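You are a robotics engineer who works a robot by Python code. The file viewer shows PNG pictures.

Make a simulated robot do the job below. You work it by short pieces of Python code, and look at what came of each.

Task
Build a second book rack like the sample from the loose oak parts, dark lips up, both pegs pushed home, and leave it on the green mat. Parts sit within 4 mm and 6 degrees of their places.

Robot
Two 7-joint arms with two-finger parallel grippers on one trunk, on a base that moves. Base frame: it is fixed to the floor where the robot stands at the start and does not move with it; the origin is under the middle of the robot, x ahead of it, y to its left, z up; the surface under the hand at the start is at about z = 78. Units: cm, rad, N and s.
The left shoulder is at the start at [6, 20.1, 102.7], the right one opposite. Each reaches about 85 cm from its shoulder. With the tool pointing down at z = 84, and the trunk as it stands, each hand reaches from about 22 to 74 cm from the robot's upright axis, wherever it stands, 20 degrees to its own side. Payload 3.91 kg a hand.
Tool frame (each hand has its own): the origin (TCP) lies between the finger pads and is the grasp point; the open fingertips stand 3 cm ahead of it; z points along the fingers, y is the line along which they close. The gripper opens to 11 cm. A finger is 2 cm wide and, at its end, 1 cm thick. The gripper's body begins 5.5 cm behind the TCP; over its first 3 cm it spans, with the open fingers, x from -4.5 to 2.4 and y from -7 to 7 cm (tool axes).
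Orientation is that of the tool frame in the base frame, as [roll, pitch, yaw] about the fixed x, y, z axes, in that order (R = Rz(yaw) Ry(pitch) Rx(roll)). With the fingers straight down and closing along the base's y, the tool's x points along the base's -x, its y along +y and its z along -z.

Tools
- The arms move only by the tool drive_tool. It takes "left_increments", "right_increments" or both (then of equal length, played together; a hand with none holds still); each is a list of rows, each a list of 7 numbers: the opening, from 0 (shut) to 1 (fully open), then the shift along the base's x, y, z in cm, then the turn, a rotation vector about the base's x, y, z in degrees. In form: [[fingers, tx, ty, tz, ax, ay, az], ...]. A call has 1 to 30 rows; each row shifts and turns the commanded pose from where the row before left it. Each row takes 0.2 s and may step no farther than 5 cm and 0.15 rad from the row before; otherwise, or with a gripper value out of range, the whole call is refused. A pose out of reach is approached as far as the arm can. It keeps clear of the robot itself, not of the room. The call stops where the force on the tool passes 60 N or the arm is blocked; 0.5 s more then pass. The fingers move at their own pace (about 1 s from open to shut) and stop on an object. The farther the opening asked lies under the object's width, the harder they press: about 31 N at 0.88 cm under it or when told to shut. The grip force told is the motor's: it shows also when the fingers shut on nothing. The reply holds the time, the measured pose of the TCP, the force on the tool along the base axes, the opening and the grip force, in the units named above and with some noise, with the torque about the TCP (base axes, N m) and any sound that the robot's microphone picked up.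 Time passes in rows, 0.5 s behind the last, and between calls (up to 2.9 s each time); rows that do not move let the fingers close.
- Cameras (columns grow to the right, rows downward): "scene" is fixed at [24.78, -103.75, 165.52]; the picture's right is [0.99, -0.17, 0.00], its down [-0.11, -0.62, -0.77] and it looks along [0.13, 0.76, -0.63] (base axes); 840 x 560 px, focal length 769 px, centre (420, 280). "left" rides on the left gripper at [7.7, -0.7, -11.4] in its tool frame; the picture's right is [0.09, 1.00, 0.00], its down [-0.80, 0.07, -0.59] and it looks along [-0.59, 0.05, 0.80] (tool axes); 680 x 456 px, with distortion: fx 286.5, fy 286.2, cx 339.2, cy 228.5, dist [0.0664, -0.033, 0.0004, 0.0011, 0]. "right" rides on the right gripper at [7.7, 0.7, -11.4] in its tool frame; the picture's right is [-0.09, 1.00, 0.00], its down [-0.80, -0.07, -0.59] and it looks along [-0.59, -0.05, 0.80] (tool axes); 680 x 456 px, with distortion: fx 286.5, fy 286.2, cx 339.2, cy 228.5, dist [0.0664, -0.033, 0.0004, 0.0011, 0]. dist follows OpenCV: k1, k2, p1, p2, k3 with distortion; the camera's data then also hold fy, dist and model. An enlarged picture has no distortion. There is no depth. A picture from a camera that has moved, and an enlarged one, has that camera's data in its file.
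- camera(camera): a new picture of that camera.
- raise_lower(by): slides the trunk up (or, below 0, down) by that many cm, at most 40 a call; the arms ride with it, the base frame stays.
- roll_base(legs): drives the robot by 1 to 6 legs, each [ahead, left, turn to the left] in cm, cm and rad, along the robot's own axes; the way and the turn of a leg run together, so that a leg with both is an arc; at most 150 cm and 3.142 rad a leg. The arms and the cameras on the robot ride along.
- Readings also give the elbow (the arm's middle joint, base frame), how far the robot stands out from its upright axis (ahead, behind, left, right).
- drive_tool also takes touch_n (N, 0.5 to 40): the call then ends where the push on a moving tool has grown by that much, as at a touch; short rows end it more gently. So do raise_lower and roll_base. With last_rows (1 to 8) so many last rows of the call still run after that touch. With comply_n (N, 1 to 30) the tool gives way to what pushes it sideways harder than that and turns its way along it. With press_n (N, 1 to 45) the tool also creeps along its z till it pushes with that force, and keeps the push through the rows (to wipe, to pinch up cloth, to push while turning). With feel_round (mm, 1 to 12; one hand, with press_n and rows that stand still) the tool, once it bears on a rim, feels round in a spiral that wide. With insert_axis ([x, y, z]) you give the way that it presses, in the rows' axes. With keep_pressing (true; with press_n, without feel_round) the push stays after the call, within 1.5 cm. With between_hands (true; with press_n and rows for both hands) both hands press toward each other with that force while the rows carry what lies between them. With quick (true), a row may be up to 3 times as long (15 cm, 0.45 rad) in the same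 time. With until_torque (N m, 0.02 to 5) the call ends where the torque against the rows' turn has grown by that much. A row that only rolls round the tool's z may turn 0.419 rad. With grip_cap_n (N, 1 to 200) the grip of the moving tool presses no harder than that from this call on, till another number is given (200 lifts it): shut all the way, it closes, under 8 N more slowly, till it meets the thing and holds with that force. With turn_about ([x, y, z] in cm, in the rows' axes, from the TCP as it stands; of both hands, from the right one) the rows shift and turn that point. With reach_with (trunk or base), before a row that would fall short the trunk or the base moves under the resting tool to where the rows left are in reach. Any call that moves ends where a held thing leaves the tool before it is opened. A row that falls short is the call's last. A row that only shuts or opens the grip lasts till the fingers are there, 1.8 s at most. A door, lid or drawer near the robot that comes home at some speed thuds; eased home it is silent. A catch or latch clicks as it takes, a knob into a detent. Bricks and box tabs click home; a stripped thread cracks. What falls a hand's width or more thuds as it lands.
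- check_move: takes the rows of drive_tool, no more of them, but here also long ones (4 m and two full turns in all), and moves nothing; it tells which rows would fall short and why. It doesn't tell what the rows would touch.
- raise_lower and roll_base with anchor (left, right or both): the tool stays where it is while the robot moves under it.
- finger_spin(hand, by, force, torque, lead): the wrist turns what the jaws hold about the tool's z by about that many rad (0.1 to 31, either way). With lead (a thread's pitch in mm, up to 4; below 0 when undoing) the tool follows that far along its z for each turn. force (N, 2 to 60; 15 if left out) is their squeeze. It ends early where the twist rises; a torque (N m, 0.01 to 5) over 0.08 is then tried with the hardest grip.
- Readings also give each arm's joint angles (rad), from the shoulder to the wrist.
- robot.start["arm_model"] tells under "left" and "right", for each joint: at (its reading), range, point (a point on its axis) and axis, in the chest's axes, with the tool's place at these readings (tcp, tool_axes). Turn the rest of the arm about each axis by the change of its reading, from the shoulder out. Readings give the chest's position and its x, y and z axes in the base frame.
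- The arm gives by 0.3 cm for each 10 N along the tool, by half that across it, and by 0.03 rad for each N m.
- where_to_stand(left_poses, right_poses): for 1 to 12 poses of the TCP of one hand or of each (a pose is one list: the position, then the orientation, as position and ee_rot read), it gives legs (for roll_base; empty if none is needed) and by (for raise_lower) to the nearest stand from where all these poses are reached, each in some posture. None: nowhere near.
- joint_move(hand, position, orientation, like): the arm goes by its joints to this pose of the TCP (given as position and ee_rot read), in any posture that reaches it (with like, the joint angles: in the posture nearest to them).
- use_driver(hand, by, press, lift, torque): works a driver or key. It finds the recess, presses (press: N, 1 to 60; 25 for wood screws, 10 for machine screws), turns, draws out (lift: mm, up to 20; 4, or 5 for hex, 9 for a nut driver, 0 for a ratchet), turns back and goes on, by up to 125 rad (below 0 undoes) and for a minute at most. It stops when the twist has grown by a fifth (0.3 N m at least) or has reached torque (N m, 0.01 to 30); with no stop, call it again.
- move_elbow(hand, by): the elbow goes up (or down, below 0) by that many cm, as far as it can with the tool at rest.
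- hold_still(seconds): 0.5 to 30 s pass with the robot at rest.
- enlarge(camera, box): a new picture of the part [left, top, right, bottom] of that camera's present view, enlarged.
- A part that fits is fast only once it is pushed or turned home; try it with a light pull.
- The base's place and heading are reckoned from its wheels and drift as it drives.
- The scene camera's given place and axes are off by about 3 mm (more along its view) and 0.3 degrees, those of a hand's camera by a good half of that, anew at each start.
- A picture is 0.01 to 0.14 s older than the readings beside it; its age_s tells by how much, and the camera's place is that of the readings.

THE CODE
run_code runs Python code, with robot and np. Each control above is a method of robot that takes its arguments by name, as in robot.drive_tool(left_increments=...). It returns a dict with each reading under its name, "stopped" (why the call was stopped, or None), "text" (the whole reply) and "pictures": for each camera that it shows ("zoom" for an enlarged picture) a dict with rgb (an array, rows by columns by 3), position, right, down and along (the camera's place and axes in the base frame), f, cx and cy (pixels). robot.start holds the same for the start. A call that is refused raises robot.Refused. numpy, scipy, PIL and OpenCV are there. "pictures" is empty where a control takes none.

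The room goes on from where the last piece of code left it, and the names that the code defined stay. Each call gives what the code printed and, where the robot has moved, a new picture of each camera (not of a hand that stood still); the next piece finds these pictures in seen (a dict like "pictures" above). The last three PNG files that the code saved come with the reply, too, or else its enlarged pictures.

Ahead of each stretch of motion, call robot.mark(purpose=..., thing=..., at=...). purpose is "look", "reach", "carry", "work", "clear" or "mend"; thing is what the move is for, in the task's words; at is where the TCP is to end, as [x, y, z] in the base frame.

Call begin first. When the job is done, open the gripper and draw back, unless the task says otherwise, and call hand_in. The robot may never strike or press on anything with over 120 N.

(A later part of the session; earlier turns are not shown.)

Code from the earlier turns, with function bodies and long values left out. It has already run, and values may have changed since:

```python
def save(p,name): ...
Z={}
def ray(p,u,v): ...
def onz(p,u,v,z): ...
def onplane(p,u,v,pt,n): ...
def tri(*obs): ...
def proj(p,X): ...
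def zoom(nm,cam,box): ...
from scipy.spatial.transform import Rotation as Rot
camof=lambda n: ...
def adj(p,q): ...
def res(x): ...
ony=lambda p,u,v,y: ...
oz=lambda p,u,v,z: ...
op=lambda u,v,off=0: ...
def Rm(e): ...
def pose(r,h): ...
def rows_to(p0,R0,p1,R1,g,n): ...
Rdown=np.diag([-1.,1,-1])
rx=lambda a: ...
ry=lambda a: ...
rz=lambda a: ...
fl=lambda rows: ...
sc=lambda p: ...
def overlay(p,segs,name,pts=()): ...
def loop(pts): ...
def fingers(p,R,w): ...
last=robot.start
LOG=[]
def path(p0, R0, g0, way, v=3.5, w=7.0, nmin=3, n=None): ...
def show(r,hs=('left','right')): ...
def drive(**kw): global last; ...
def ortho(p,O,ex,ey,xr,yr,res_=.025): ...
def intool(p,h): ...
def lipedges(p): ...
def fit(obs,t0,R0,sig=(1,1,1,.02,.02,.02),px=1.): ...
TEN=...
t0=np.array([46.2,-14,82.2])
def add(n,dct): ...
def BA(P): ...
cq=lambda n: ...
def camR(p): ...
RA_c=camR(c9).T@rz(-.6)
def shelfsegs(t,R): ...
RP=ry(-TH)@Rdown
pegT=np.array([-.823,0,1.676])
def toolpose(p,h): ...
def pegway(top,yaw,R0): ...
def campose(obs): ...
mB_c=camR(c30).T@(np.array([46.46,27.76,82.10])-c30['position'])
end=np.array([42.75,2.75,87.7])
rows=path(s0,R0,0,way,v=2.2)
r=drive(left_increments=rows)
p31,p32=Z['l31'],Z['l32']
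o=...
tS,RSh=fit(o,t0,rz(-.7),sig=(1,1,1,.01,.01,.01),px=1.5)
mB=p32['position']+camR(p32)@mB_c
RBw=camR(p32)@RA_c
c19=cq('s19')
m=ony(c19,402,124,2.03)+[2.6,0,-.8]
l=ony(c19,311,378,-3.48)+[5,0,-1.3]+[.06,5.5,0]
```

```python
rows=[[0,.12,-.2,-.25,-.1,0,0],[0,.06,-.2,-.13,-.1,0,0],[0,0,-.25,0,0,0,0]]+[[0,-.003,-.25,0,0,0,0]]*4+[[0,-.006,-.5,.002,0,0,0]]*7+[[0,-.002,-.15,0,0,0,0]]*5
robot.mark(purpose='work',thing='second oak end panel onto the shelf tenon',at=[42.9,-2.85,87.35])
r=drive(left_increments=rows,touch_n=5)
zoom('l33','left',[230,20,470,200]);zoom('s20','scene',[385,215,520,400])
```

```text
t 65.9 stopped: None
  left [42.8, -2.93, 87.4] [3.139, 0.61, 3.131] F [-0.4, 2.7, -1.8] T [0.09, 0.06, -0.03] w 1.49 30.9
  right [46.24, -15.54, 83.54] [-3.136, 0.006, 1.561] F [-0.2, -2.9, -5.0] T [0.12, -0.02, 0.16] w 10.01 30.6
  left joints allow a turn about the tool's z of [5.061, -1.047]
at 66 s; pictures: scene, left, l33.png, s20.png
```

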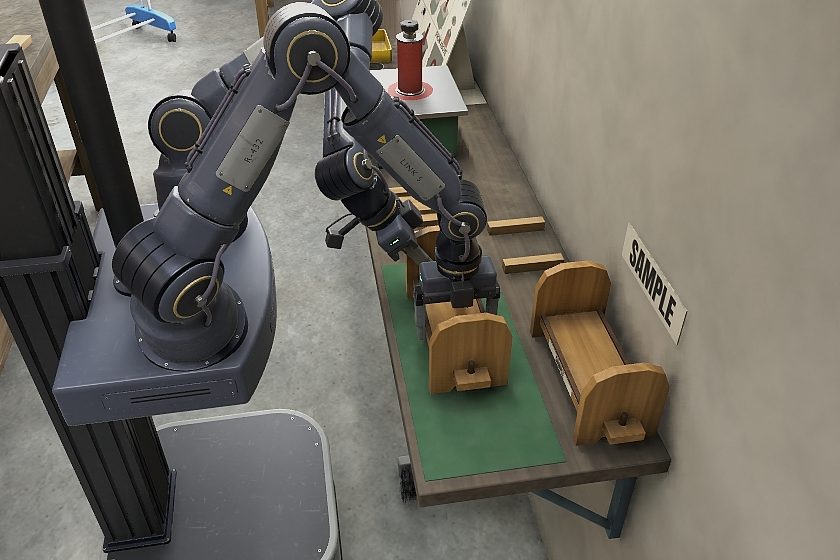

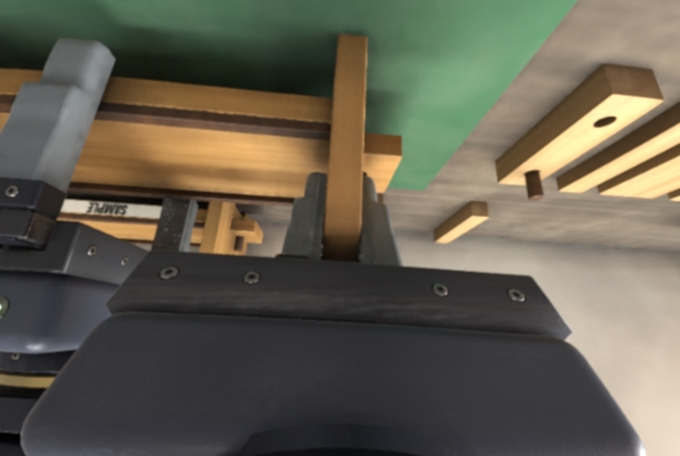

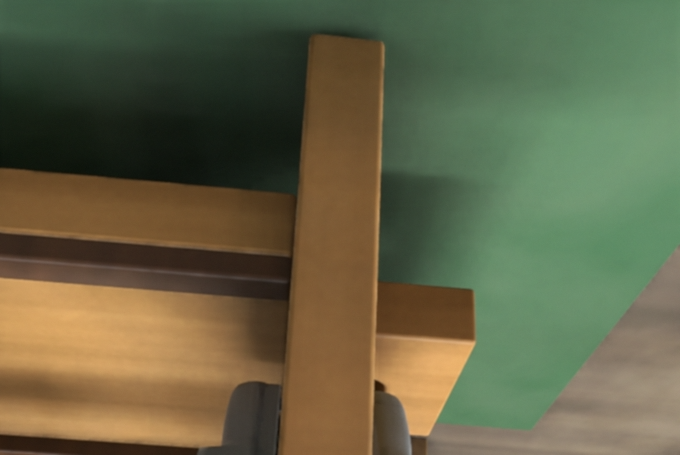

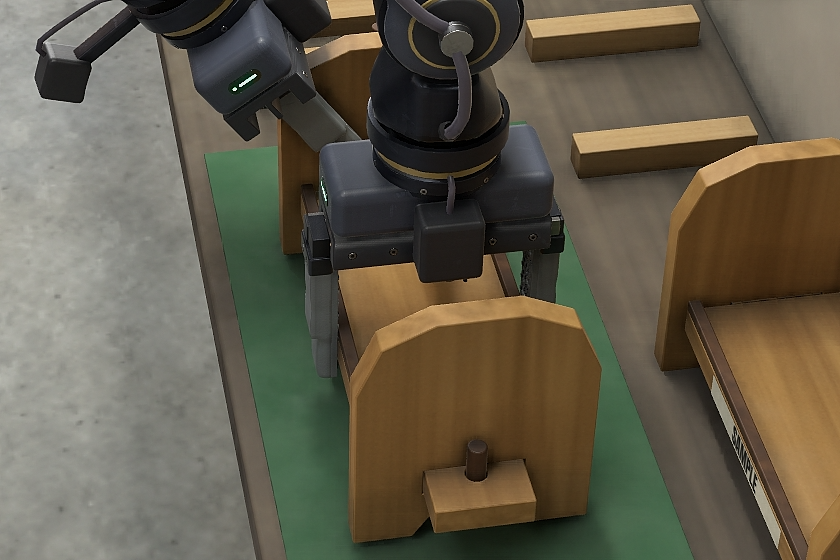

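```python
robot.mark(purpose='carry',thing='book rack onto the green mat',at=[42.8,-2.9,87.05])
r=drive(left_increments=[[0,0,0,-.09,0,0,0]]*4+[[0]*7]*2,right_increments=[[0,0,0,-.145,0,0,0]]*4+[[0]*7]*2,touch_n=8)
zoom('l34','left',[290,10,410,90])
```

```text
t 67.3 stopped: None
  left [42.74, -3.02, 87.23] [3.138, 0.609, 3.132] F [0.9, 3.6, 2.0] T [0.12, 0.17, 0.02] w 1.49 31.4
  right [46.26, -15.43, 83.18] [-3.137, 0.003, 1.562] F [-1.0, -2.9, -0.3] T [0.28, 0.04, 0.22] w 10.01 30.9
  left_mean force [1.11, 4.09, 1.44]
  right_mean force [-0.77, -4.07, -0.76]
  left joints allow a turn about the tool's z of [5.061, -1.047]
  right joints allow a turn about the tool's z of [2.094, -5.585]
at 67 s; pictures: scene, right, l34.png
```

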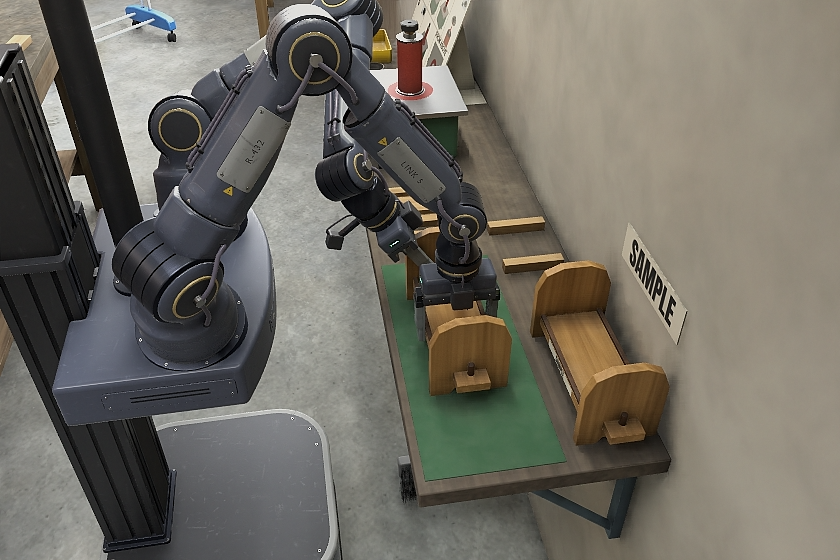

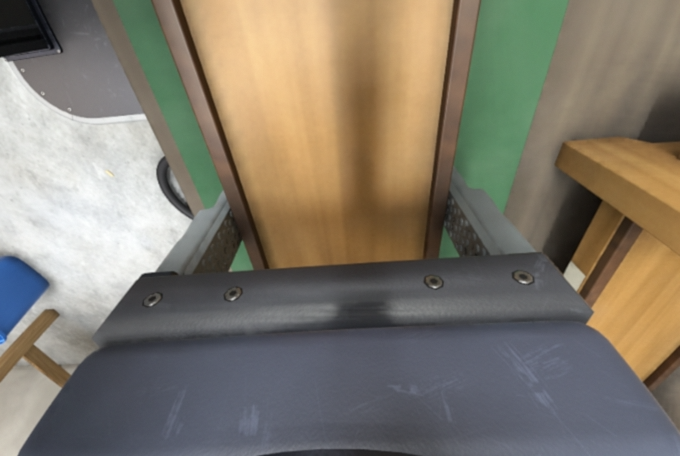

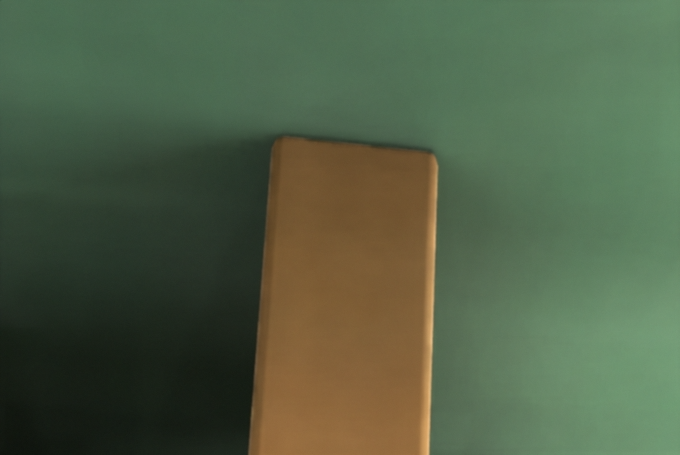

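```python
pL,RL=pose(LOG[-2],'left');c20=cq('s20')
print('camera cube in tool',[RL.T@(ony(c20,u,v,y)-pL) for u,v,y in[(40,99,-4.9),(84,102,-4.9),(35,80,-2.4),(37,45,-3.6)]])
pL,RL=pose(last,'left')
gP2=np.array([47.93,12.33,83.75]);preP2=gP2+[0,0,2.55]
back=pL+[-5.6,0,4.2]
rows1=[[.33,0,0,0,0,0,0]]+path(pL,RL,.33,[(back,RL,.33)],v=2.5)
rows2=path(back,RL,.33,[(back+[.8,5,.3],ry(-29)@Rdown,.33),(preP2+[-1.3,-1,2.2],ry(-15)@Rdown,.3),(preP2,RP,.3)],v=3,w=6)
print(robot.check_move(left_increments=rows1+rows2)['text'])
robot.mark(purpose='clear',thing='second oak end panel',at=list(map(float,back)))
r=drive(left_increments=rows1)
robot.mark(purpose='reach',thing='second peg',at=list(map(float,gP2)))
r=drive(left_increments=rows2);print(r['left_joint angles'],preP2)
zoom('l35','left',[270,100,420,220]);zoom('l36','left',[0,0,270,220]);zoom('l37','left',[240,0,640,260])
```

```text
camera cube in tool [array([  9.71,  -2.1 , -12.64]), array([  8.13,  -2.08, -10.93]), array([ 10.14,   0.4 , -12.25]), array([  8.14,  -0.79, -14.64])]
every row is in reach
t 69.5 stopped: None
  left [37.19, -3.04, 91.19] [3.14, 0.618, 3.135] F [0.6, -0.6, 0.5] T [-0.01, -0.02, 0.01] w 3.66 0.0
  right [46.17, -15.27, 83.22] [-3.138, 0.003, 1.559] F [-0.4, -1.6, -0.7] T [0.2, -0.07, 0.07] w 10.01 30.8
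  left joints allow a turn about the tool's z of [5.061, -0.873]
t 71.7 stopped: None
  left [48.0, 12.39, 86.21] [-3.136, 0.23, 3.136] F [0.0, 0.2, 0.4] T [0.01, -0.02, 0.03] w 3.39 0.0
  right [46.17, -15.27, 83.2] [-3.138, 0.001, 1.559] F [-0.2, -1.5, -0.1] T [0.27, -0.04, 0.04] w 10.01 31.2
  left joints allow a turn about the tool's z of [4.189, -1.745]
[0.463, 0.922, 0.956, 1.89, -1.417, 1.101, 1.197] [47.93 12.33 86.3 ]
at 72 s; pictures: scene, left, l35.png, l36.png, l37.png
```

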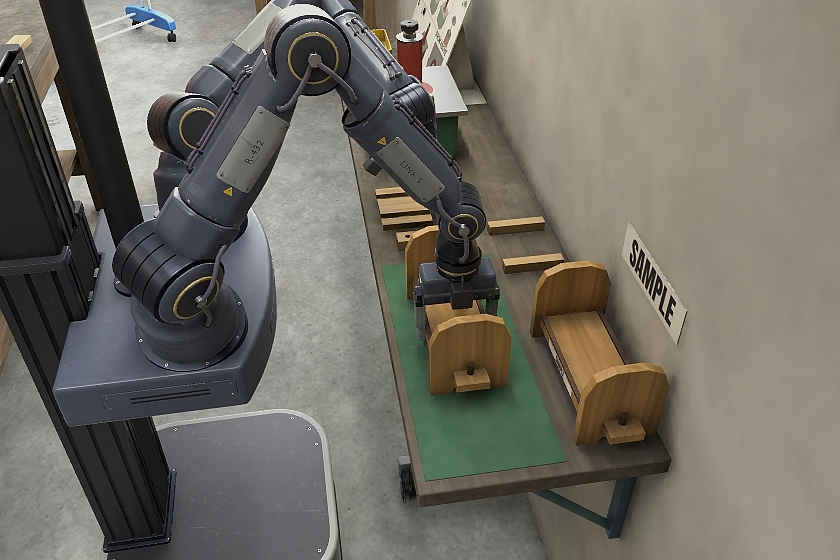

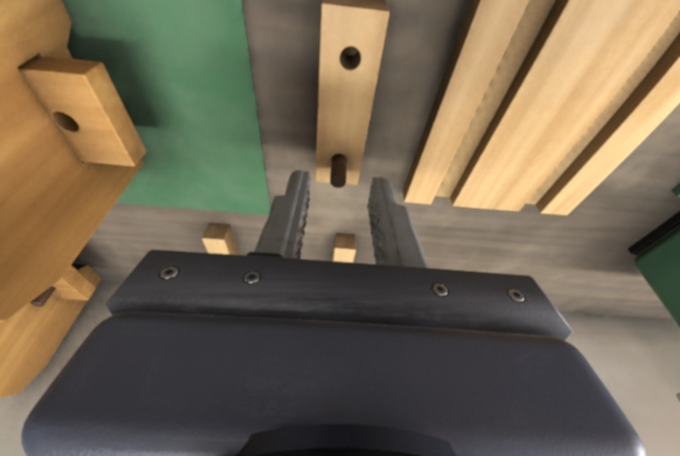

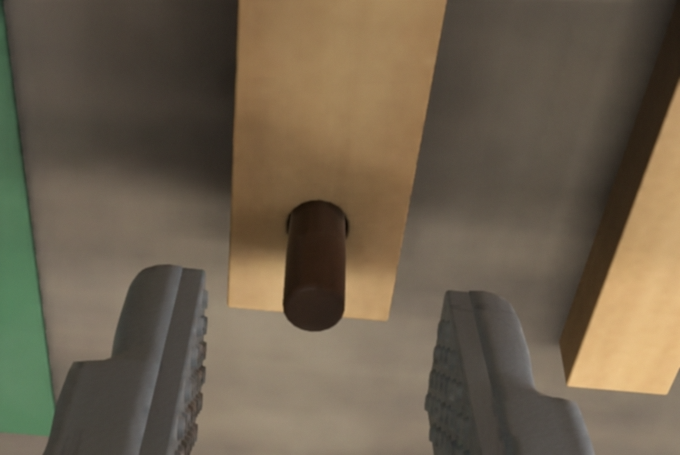

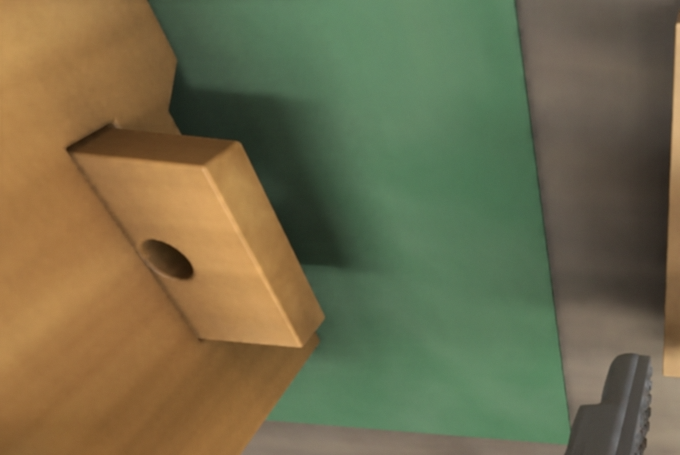

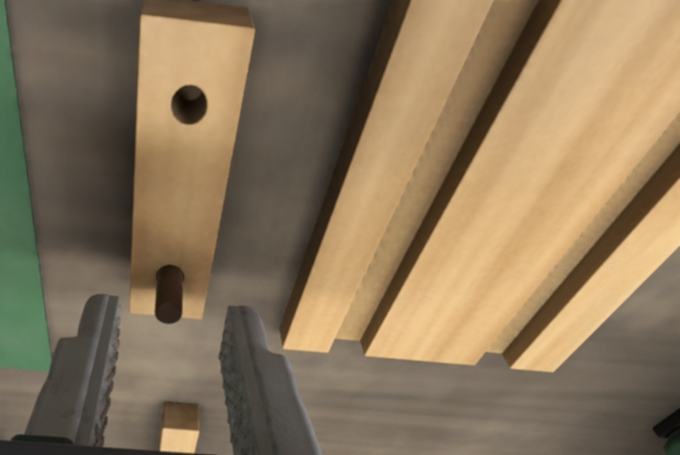

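```python
print('hole',oz(Z['l36'],166,259,82.55))
rows=[[.25,-.09,-.04,-.5,0,0,0],[.22,-.08,-.04,-.87,0,0,0],[.2,0,0,-.78,0,0,0],[.2,0,0,-.3,0,0,0],[0]*7]
r=drive(left_increments=rows)
zoom('l38','left',[280,130,400,230])
pL,RL=pose(last,'left');top0=pL+RL@pegT
yw=-90.6-np.degrees(Rot.from_matrix(RL@RP.T).as_rotvec()[2])
way=[pegway(top0+[0,0,2.6],0,RL),pegway(top0+[-.3,-1,5.2],-8,RL),pegway([47.0,3.0,88.6],-75,RL),pegway([46.55,.4,88.1],yw,RL),pegway([46.5,-1.0,87.4],yw,RL)]
rows=path(pL,RL,0,way,v=1.6,w=7.5)
print(yw,len(rows),robot.check_move(left_increments=rows+[[0,0,-.7,-.8,0,0,0],[0,0,0,-3.2,0,0,0]])['text'])
```

```text
hole [46.68 -1.49 82.55]
t 73.5 stopped: None
  left [47.9, 12.22, 83.7] [-3.138, 0.226, 3.14] F [0.2, 0.4, -0.4] T [-0.04, -0.01, -0.01] w 0.86 30.9
  right [46.17, -15.29, 83.19] [-3.138, 0.001, 1.559] F [-0.8, -1.7, -0.2] T [0.24, -0.07, 0.12] w 10.01 31.4
  left joints allow a turn about the tool's z of [4.189, -1.745]
-90.46253250768139 18 every row is in reach
at 74 s; pictures: scene, left, l38.png
```

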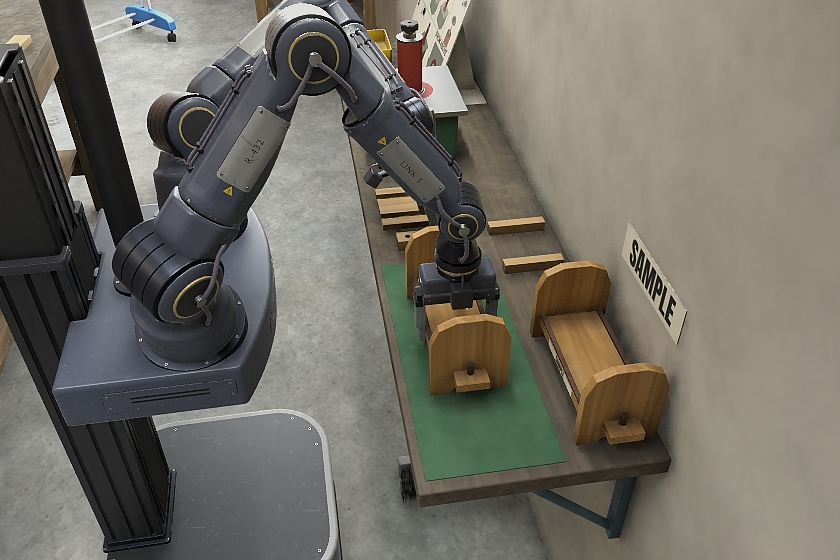

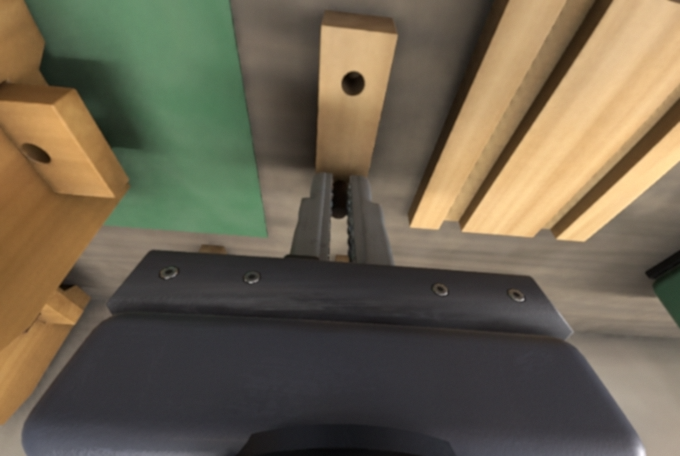

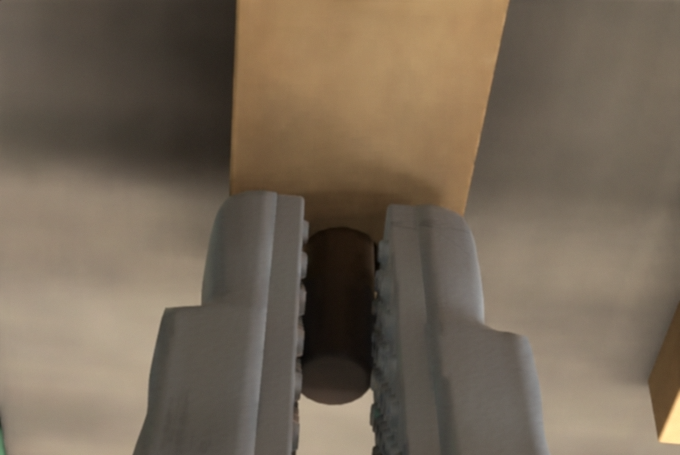

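```python
robot.mark(purpose='carry',thing='second peg',at=list(map(float,way[-1][0])))
r=drive(left_increments=rows);print(r['left_joint angles'],way[-1][0])
zoom('l39','left',[280,130,400,230]);zoom('l40','left',[220,70,460,230])
```

```text
t 77.5 stopped: None
  left [46.49, 0.25, 88.73] [-3.135, 0.232, 1.562] F [0.1, -0.2, 1.1] T [0.0, -0.02, -0.02] w 0.86 31.5
  right [46.17, -15.31, 83.18] [-3.138, 0.003, 1.557] F [-1.0, -1.4, -0.8] T [0.21, -0.08, 0.01] w 10.01 30.6
  left joints allow a turn about the tool's z of [2.618, -4.887]
[0.333, 1.189, 1.183, 1.67, -1.236, 1.286, -0.379] [46.52  0.18 88.85]
at 78 s; pictures: scene, left, l39.png, l40.png
```

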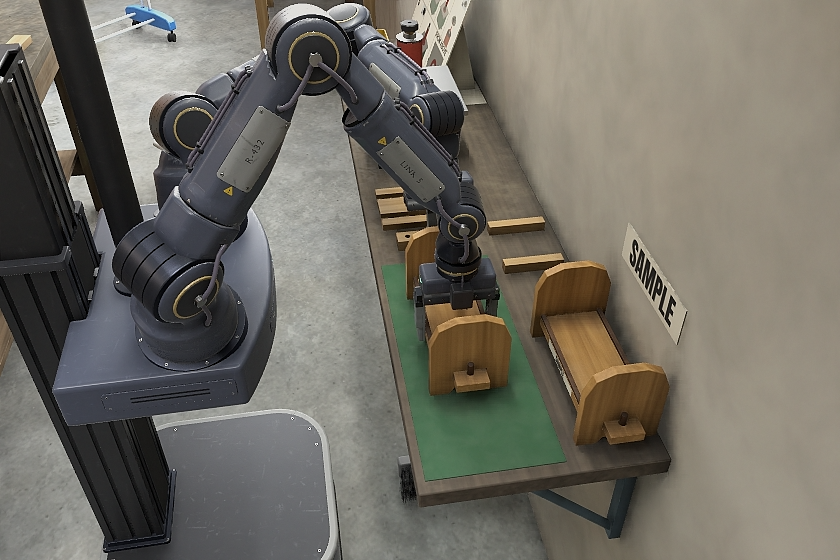

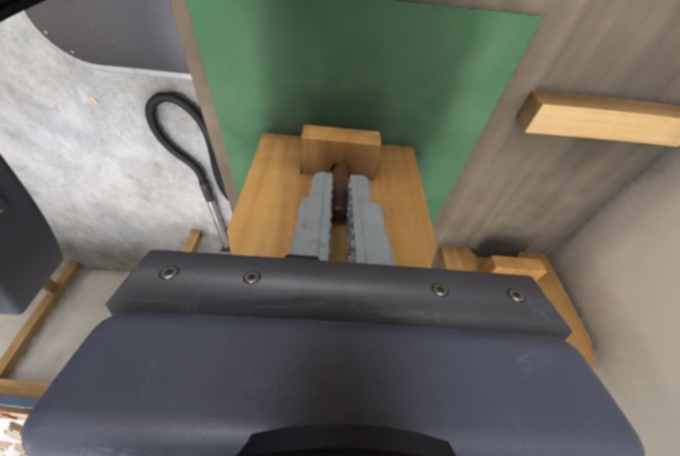

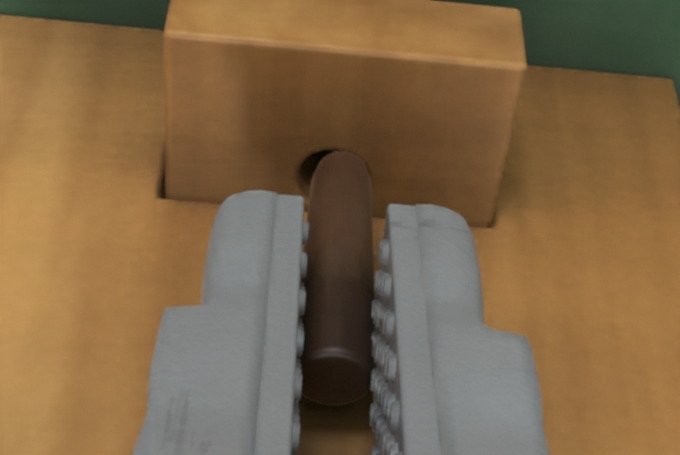

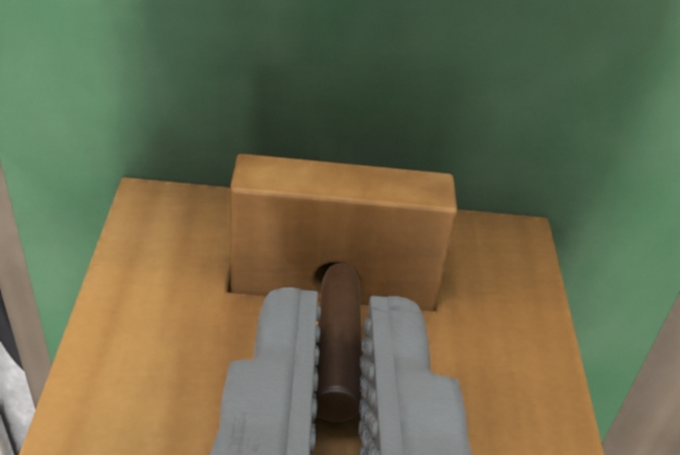

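```python
robot.mark(purpose='carry',thing='second peg',at=[46.32,-.47,88.0])
r=drive(left_increments=[[0,-.08,-.3,-.1,0,0,0],[0,-.06,-.28,-.15,0,0,0],[0,-.03,-.14,-.2,0,0,0],[0,0,0,-.17,0,0,0],[0,0,0,-.13,0,0,0]],touch_n=5)
zoom('l41','left',[280,130,400,230])
```

```text
t 78.9 stopped: None
  left [46.23, -0.57, 88.09] [-3.135, 0.231, 1.562] F [-0.4, 1.8, 0.9] T [0.03, 0.04, 0.0] w 0.86 31.0
  right [46.17, -15.32, 83.17] [-3.138, 0.003, 1.557] F [0.0, -2.9, -0.7] T [0.18, -0.02, 0.04] w 10.01 30.7
  left joints allow a turn about the tool's z of [2.618, -4.887]
at 79 s; pictures: scene, left, l41.png
```

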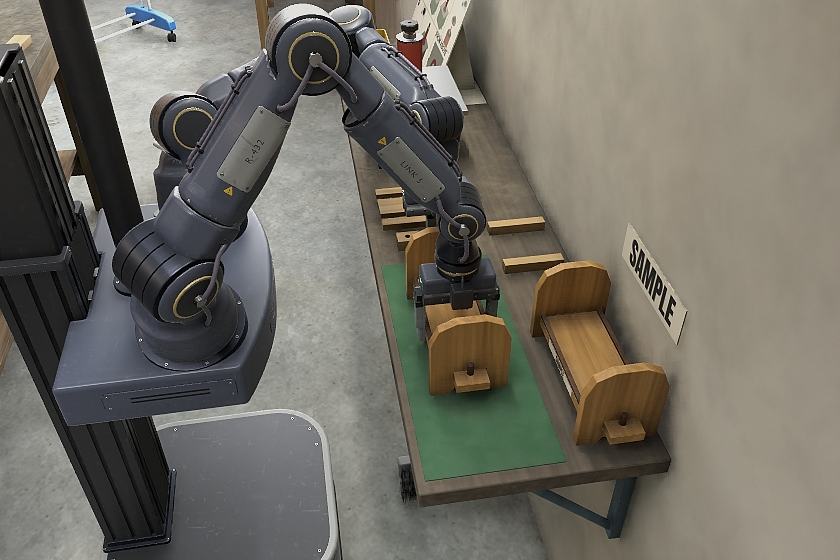

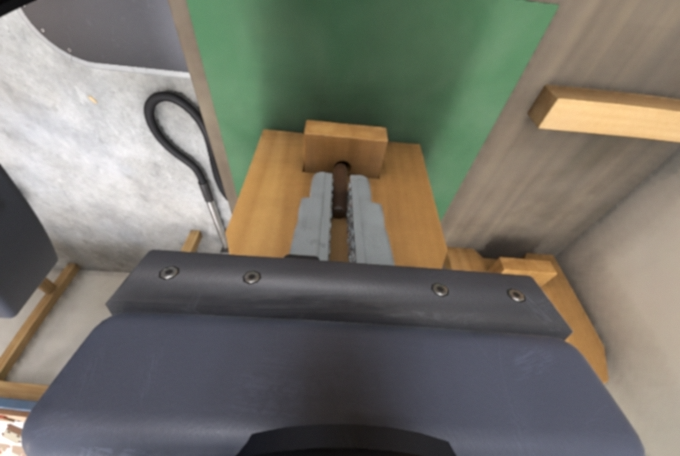

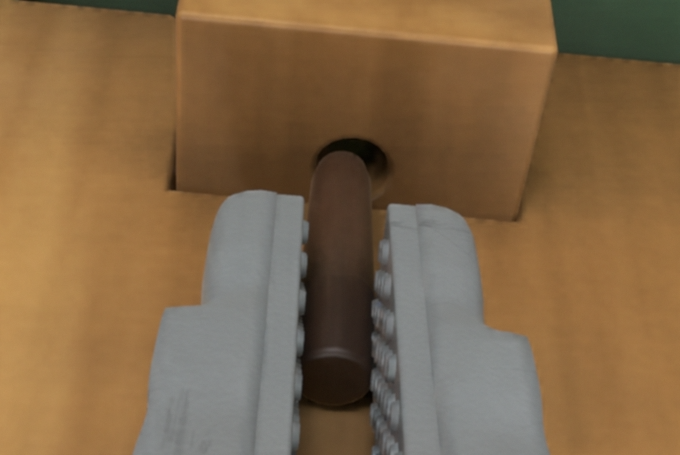

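```python
robot.mark(purpose='work',thing='second peg',at=[46.35,-.55,85.9])
r=drive(left_increments=[[0,.12,0,-.03,0,0,0]]+[[0,0,0,-.2,0,0,0]]*5,touch_n=8)
if not r['stopped'] and r['left_wrist_force'][2]<6:
    r=drive(left_increments=[[0,0,0,-.2,0,0,0]]*5+[[0,0,0,-.125,0,0,0]]*9,touch_n=32)
zoom('l42','left',[270,115,410,235])
```

```text
t 80.8 stopped: stopped in row 6 (left hand): the force on the tool changed by as much as was asked; the commanded pose now lies on the row's line, as far along as the tool got
  left [46.4, -0.43, 87.43] [-3.133, 0.232, 1.562] F [-0.2, -0.1, -1.9] T [0.0, 0.02, -0.05] w 0.86 30.8
  right [46.18, -15.32, 83.19] [-3.138, 0.003, 1.557] F [-0.1, -1.9, -3.8] T [0.18, -0.08, 0.02] w 10.01 30.8
  left joints allow a turn about the tool's z of [2.618, -4.887]
  stopped in row 6 (left hand) the force on the tool changed by as much as was asked; the commanded pose now lies on the row's line, as far along as the tool got
at 81 s; pictures: scene, left, l42.png
```

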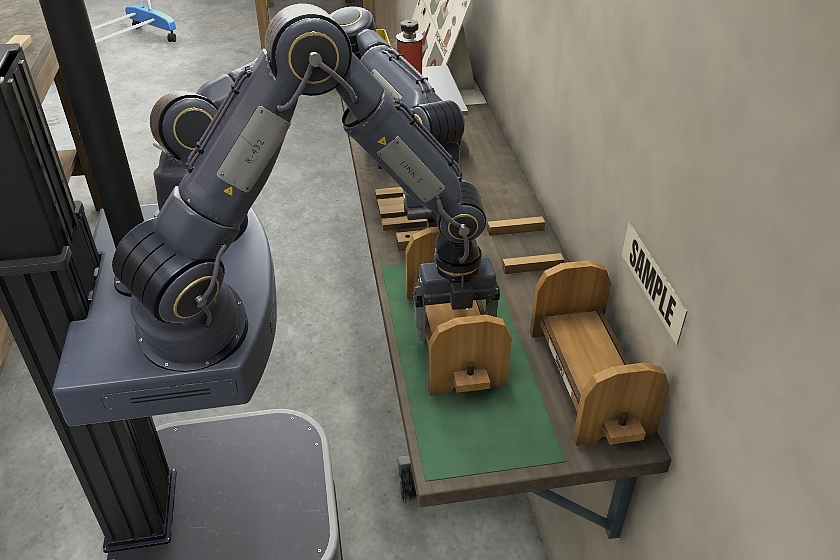

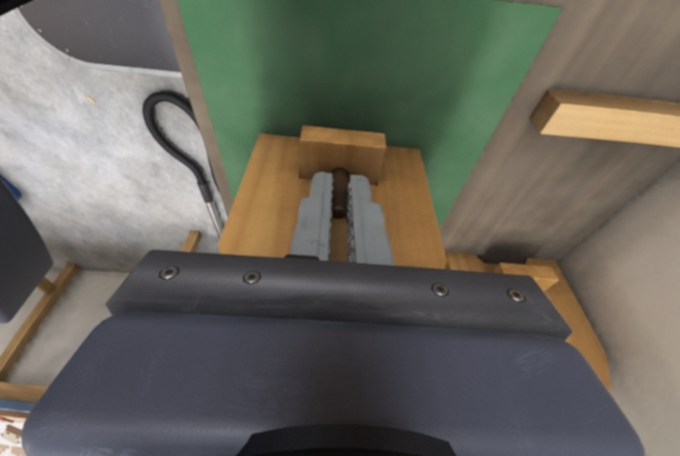

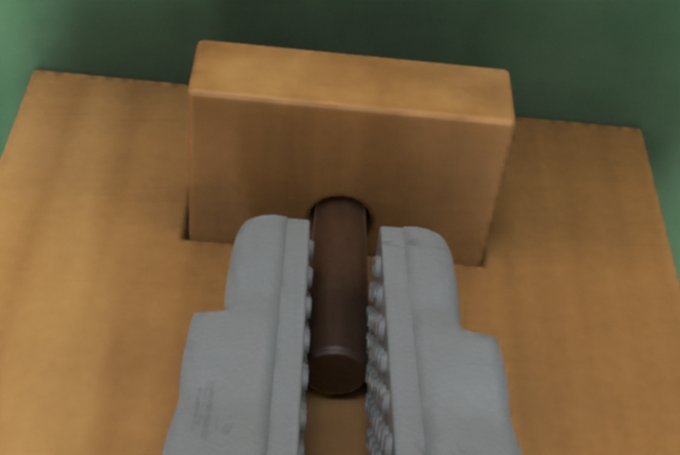

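```python
r=drive(left_increments=[[0,0,0,-.2,0,0,0]]*7+[[0,0,0,-.13,0,0,0]]*8,touch_n=32)
zoom('l43','left',[270,115,410,235])
```

```text
t 84.1 stopped: None
  left [46.43, -0.47, 85.68] [-3.137, 0.237, 1.56] F [-1.0, 5.7, 18.6] T [-0.04, 0.06, -0.07] w 0.86 30.9
  right [46.16, -15.3, 83.21] [-3.141, 0.008, 1.558] F [0.7, -1.9, -3.7] T [0.04, -0.14, -0.04] w 10.01 30.9
  left joints allow a turn about the tool's z of [2.618, -4.887]
  heard snap
at 84 s; pictures: scene, left, l43.png
```

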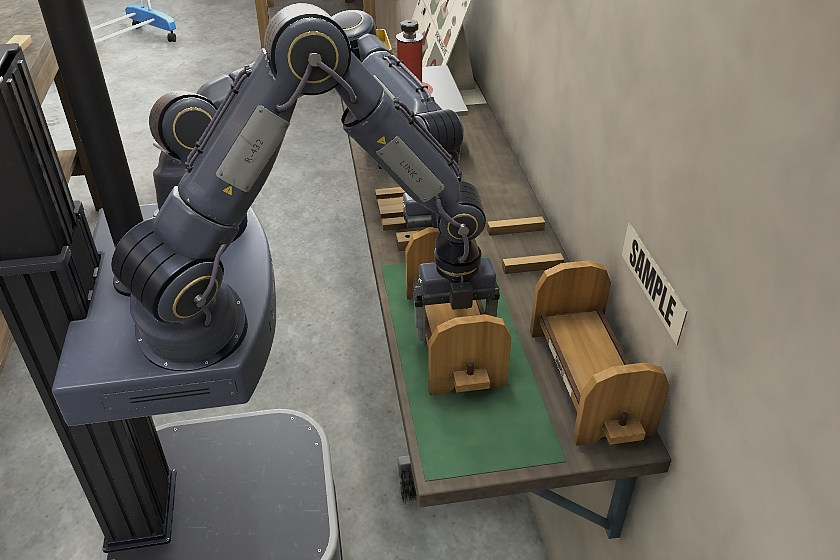

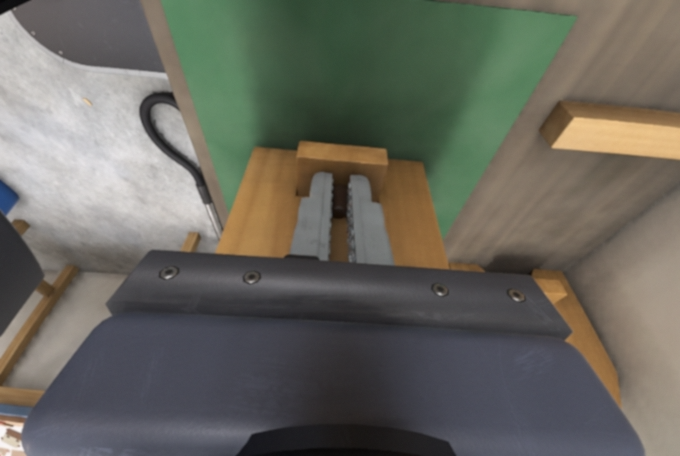

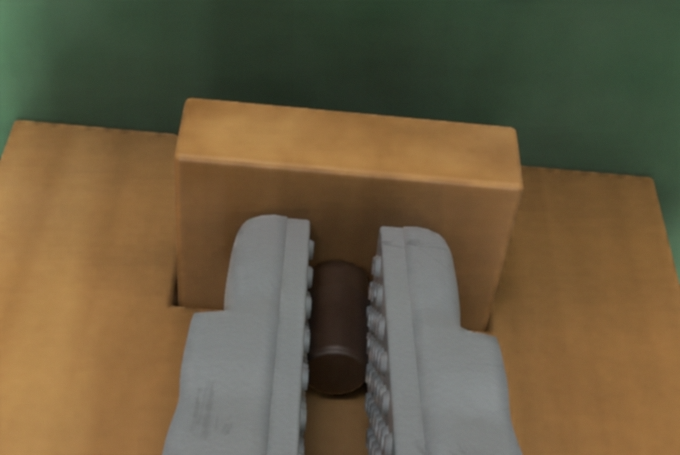

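```python
robot.mark(purpose='work',thing='second peg, light pull to check',at=[46.4,-.45,85.9])
r=drive(left_increments=[[0,0,.02,.35,0,0,0],[0,0,.02,.35,0,0,0],[0,0,0,.18,0,0,0],[0,0,0,.12,0,0,0],[0]*7,[0]*7])
zoom('l44','left',[270,115,410,235])
```

```text
t 85.3 stopped: None
  left [46.38, -0.5, 86.0] [-3.134, 0.228, 1.563] F [1.3, 2.1, -2.1] T [0.06, 0.01, 0.02] w 0.86 30.8
  right [46.1, -15.46, 83.24] [-3.139, 0.001, 1.555] F [-0.9, -2.6, -3.7] T [0.2, -0.06, 0.07] w 10.01 30.5
  left_mean force [0.4, 1.7, -2.05]
  right_mean force [0.04, -2.04, -3.27]
  left joints allow a turn about the tool's z of [2.618, -4.887]
at 85 s; pictures: scene, l44.png
```

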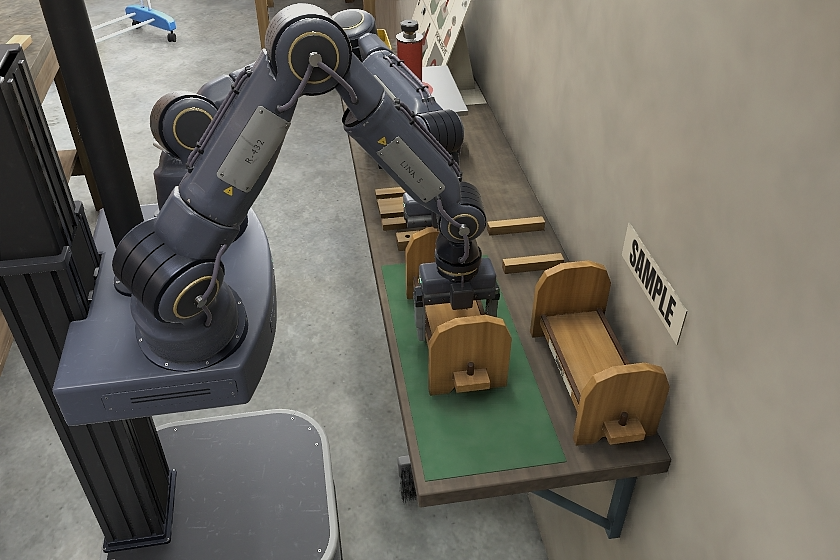

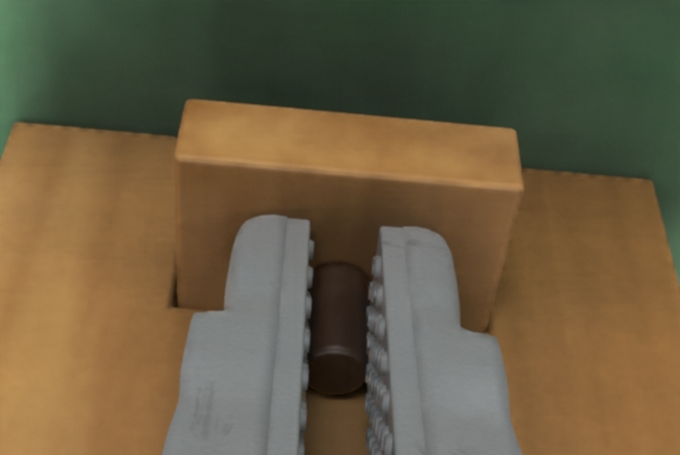

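```python
pL,RL=pose(last,'left');pR,RR=pose(last,'right')
eL=pL+[0,13,12];eR=pR+[-1,-2,19]
rowsL=[[.28,0,0,0,0,0,0]]+path(pL,RL,.28,[(pL+[0,3,3.3],RL,.35),(eL,RL,1)],v=3)
rowsR=[[1,0,0,0,0,0,0]]+path(pR,RR,1,[(pR+[0,0,6],RR,1),(pR+[0,0,12],RR,1),(eR,RR,1)],v=2.5)
print(robot.check_move(left_increments=rowsL)['text'])
robot.mark(purpose='clear',thing='second peg',at=list(map(float,eL)))
r=drive(left_increments=rowsL)
print(robot.check_move(right_increments=rowsR)['text'])
robot.mark(purpose='clear',thing='book rack',at=list(map(float,eR)))
r=drive(right_increments=rowsR)
zoom('f1','scene',[375,185,690,470]);zoom('f2','left',[275,135,405,225]);zoom('f3','scene',[415,335,525,410])
```

```text
every row is in reach
t 88.3 stopped: None
  left [46.35, 12.55, 98.03] [-3.134, 0.235, 1.564] F [0.2, 0.0, -0.3] T [-0.02, -0.01, -0.01] w 10.97 0.0
  right [46.14, -15.39, 83.14] [-3.137, 0.004, 1.558] F [-0.9, 0.1, -4.1] T [0.21, -0.03, 0.07] w 10.01 30.8
  left joints allow a turn about the tool's z of [2.443, -4.189]
every row is in reach
t 91.3 stopped: None
  left [46.36, 12.52, 98.0] [-3.134, 0.235, 1.564] F [0.7, 0.9, 0.0] T [0.07, 0.01, 0.01] w 10.97 0.0
  right [45.23, -17.31, 102.24] [-3.139, 0.003, 1.558] F [-0.1, 0.7, 0.2] T [-0.01, 0.02, 0.03] w 11.01 0.1
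  right joints allow a turn about the tool's z of [2.269, -5.061]
at 91 s; pictures: scene, right, left, f1.png, f2.png, f3.png
```

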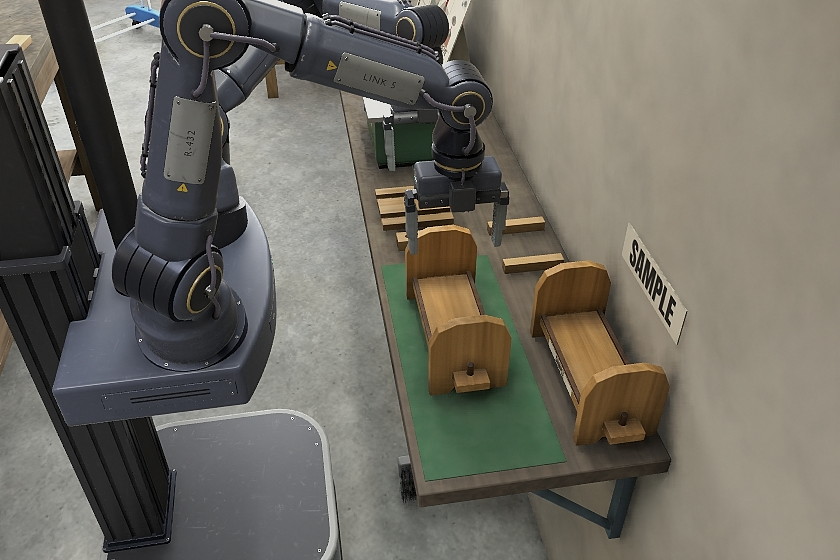

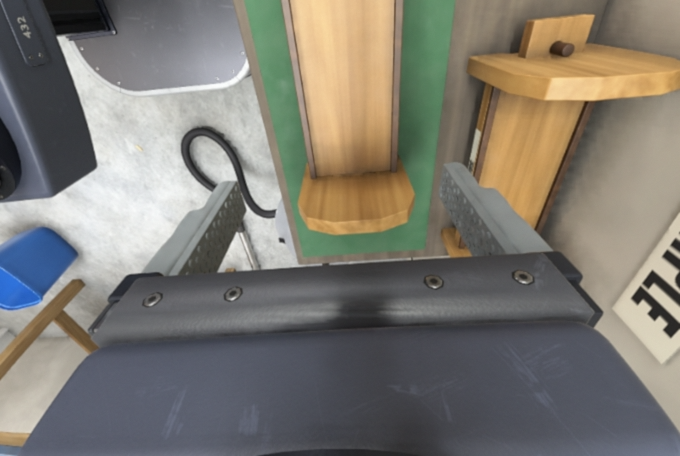

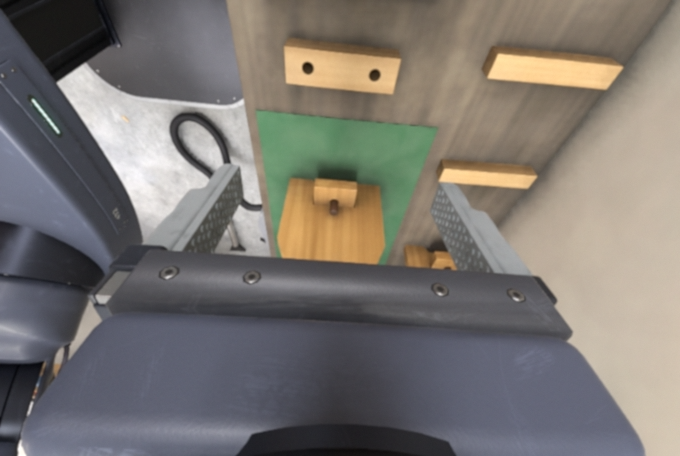

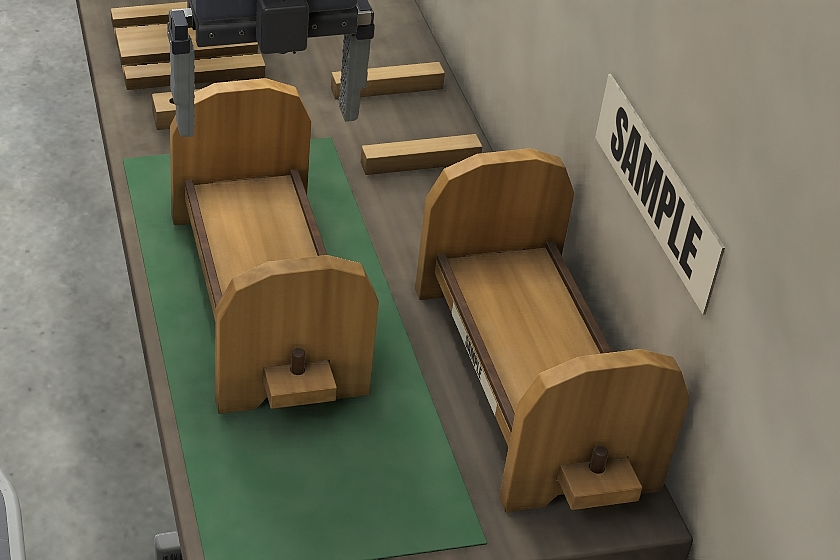

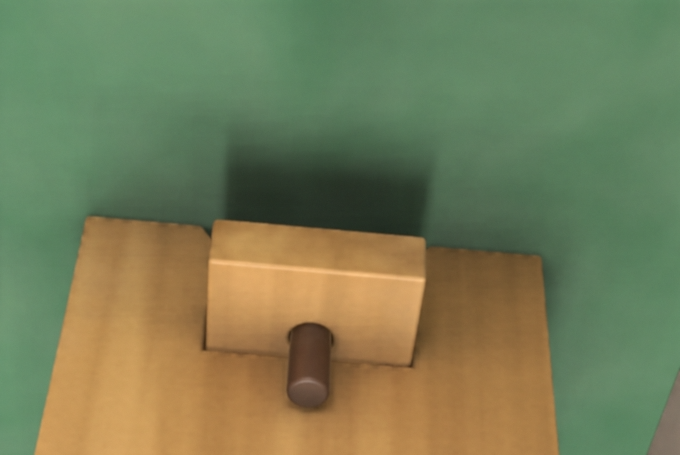

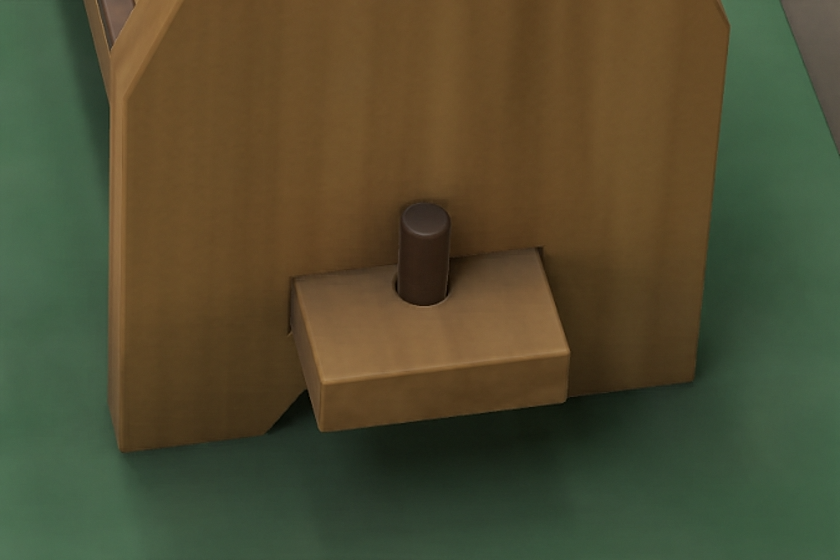

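```python
c3=cq('f3');F=oz(c3,120,451,78.2);F2=oz(c3,694,379,78.2);ym=(F[1]+F2[1])/2
print('feet',F,F2,'right peg proud',ony(c3,426,219,ym-.55)[2]-ony(c3,422,287,ym-.55)[2])
ci_=cq('i');print('sample peg proud',ony(ci_,455,218,-39.5)[2]-ony(ci_,440,286,-39.5)[2])
h_=oz(Z['f2'],311,339,82.55);print('left peg proud',ony(Z['f2'],308,392,h_[1])[2]-82.55)
c1=cq('f1');print('spacing new',oz(c1,174,224,78.2)[1]-oz(c1,219,412,78.2)[1],'sample',oz(c1,420,299,77.9)[1]-oz(c1,506,512,77.9)[1])
print('top spacing new',oz(c1,223,90,92.15)[1]-oz(c1,276,274,92.15)[1],'sample',oz(c1,483,162,91.85)[1]-oz(c1,590,370,91.85)[1])
```

```text
feet [ 40.3  -26.06  78.2 ] [ 52.28 -26.19  78.2 ] right peg proud 1.9179835502540783
sample peg proud 1.9191451251866738
left peg proud 1.7356453245927668
spacing new 22.552652593541097 sample 22.645875436217594
top spacing new 22.834902454331612 sample 22.79586703214558
at 91 s; pictures: none, as the robot has not moved
```

Request:
hand_in()

```text
Handed in.
```

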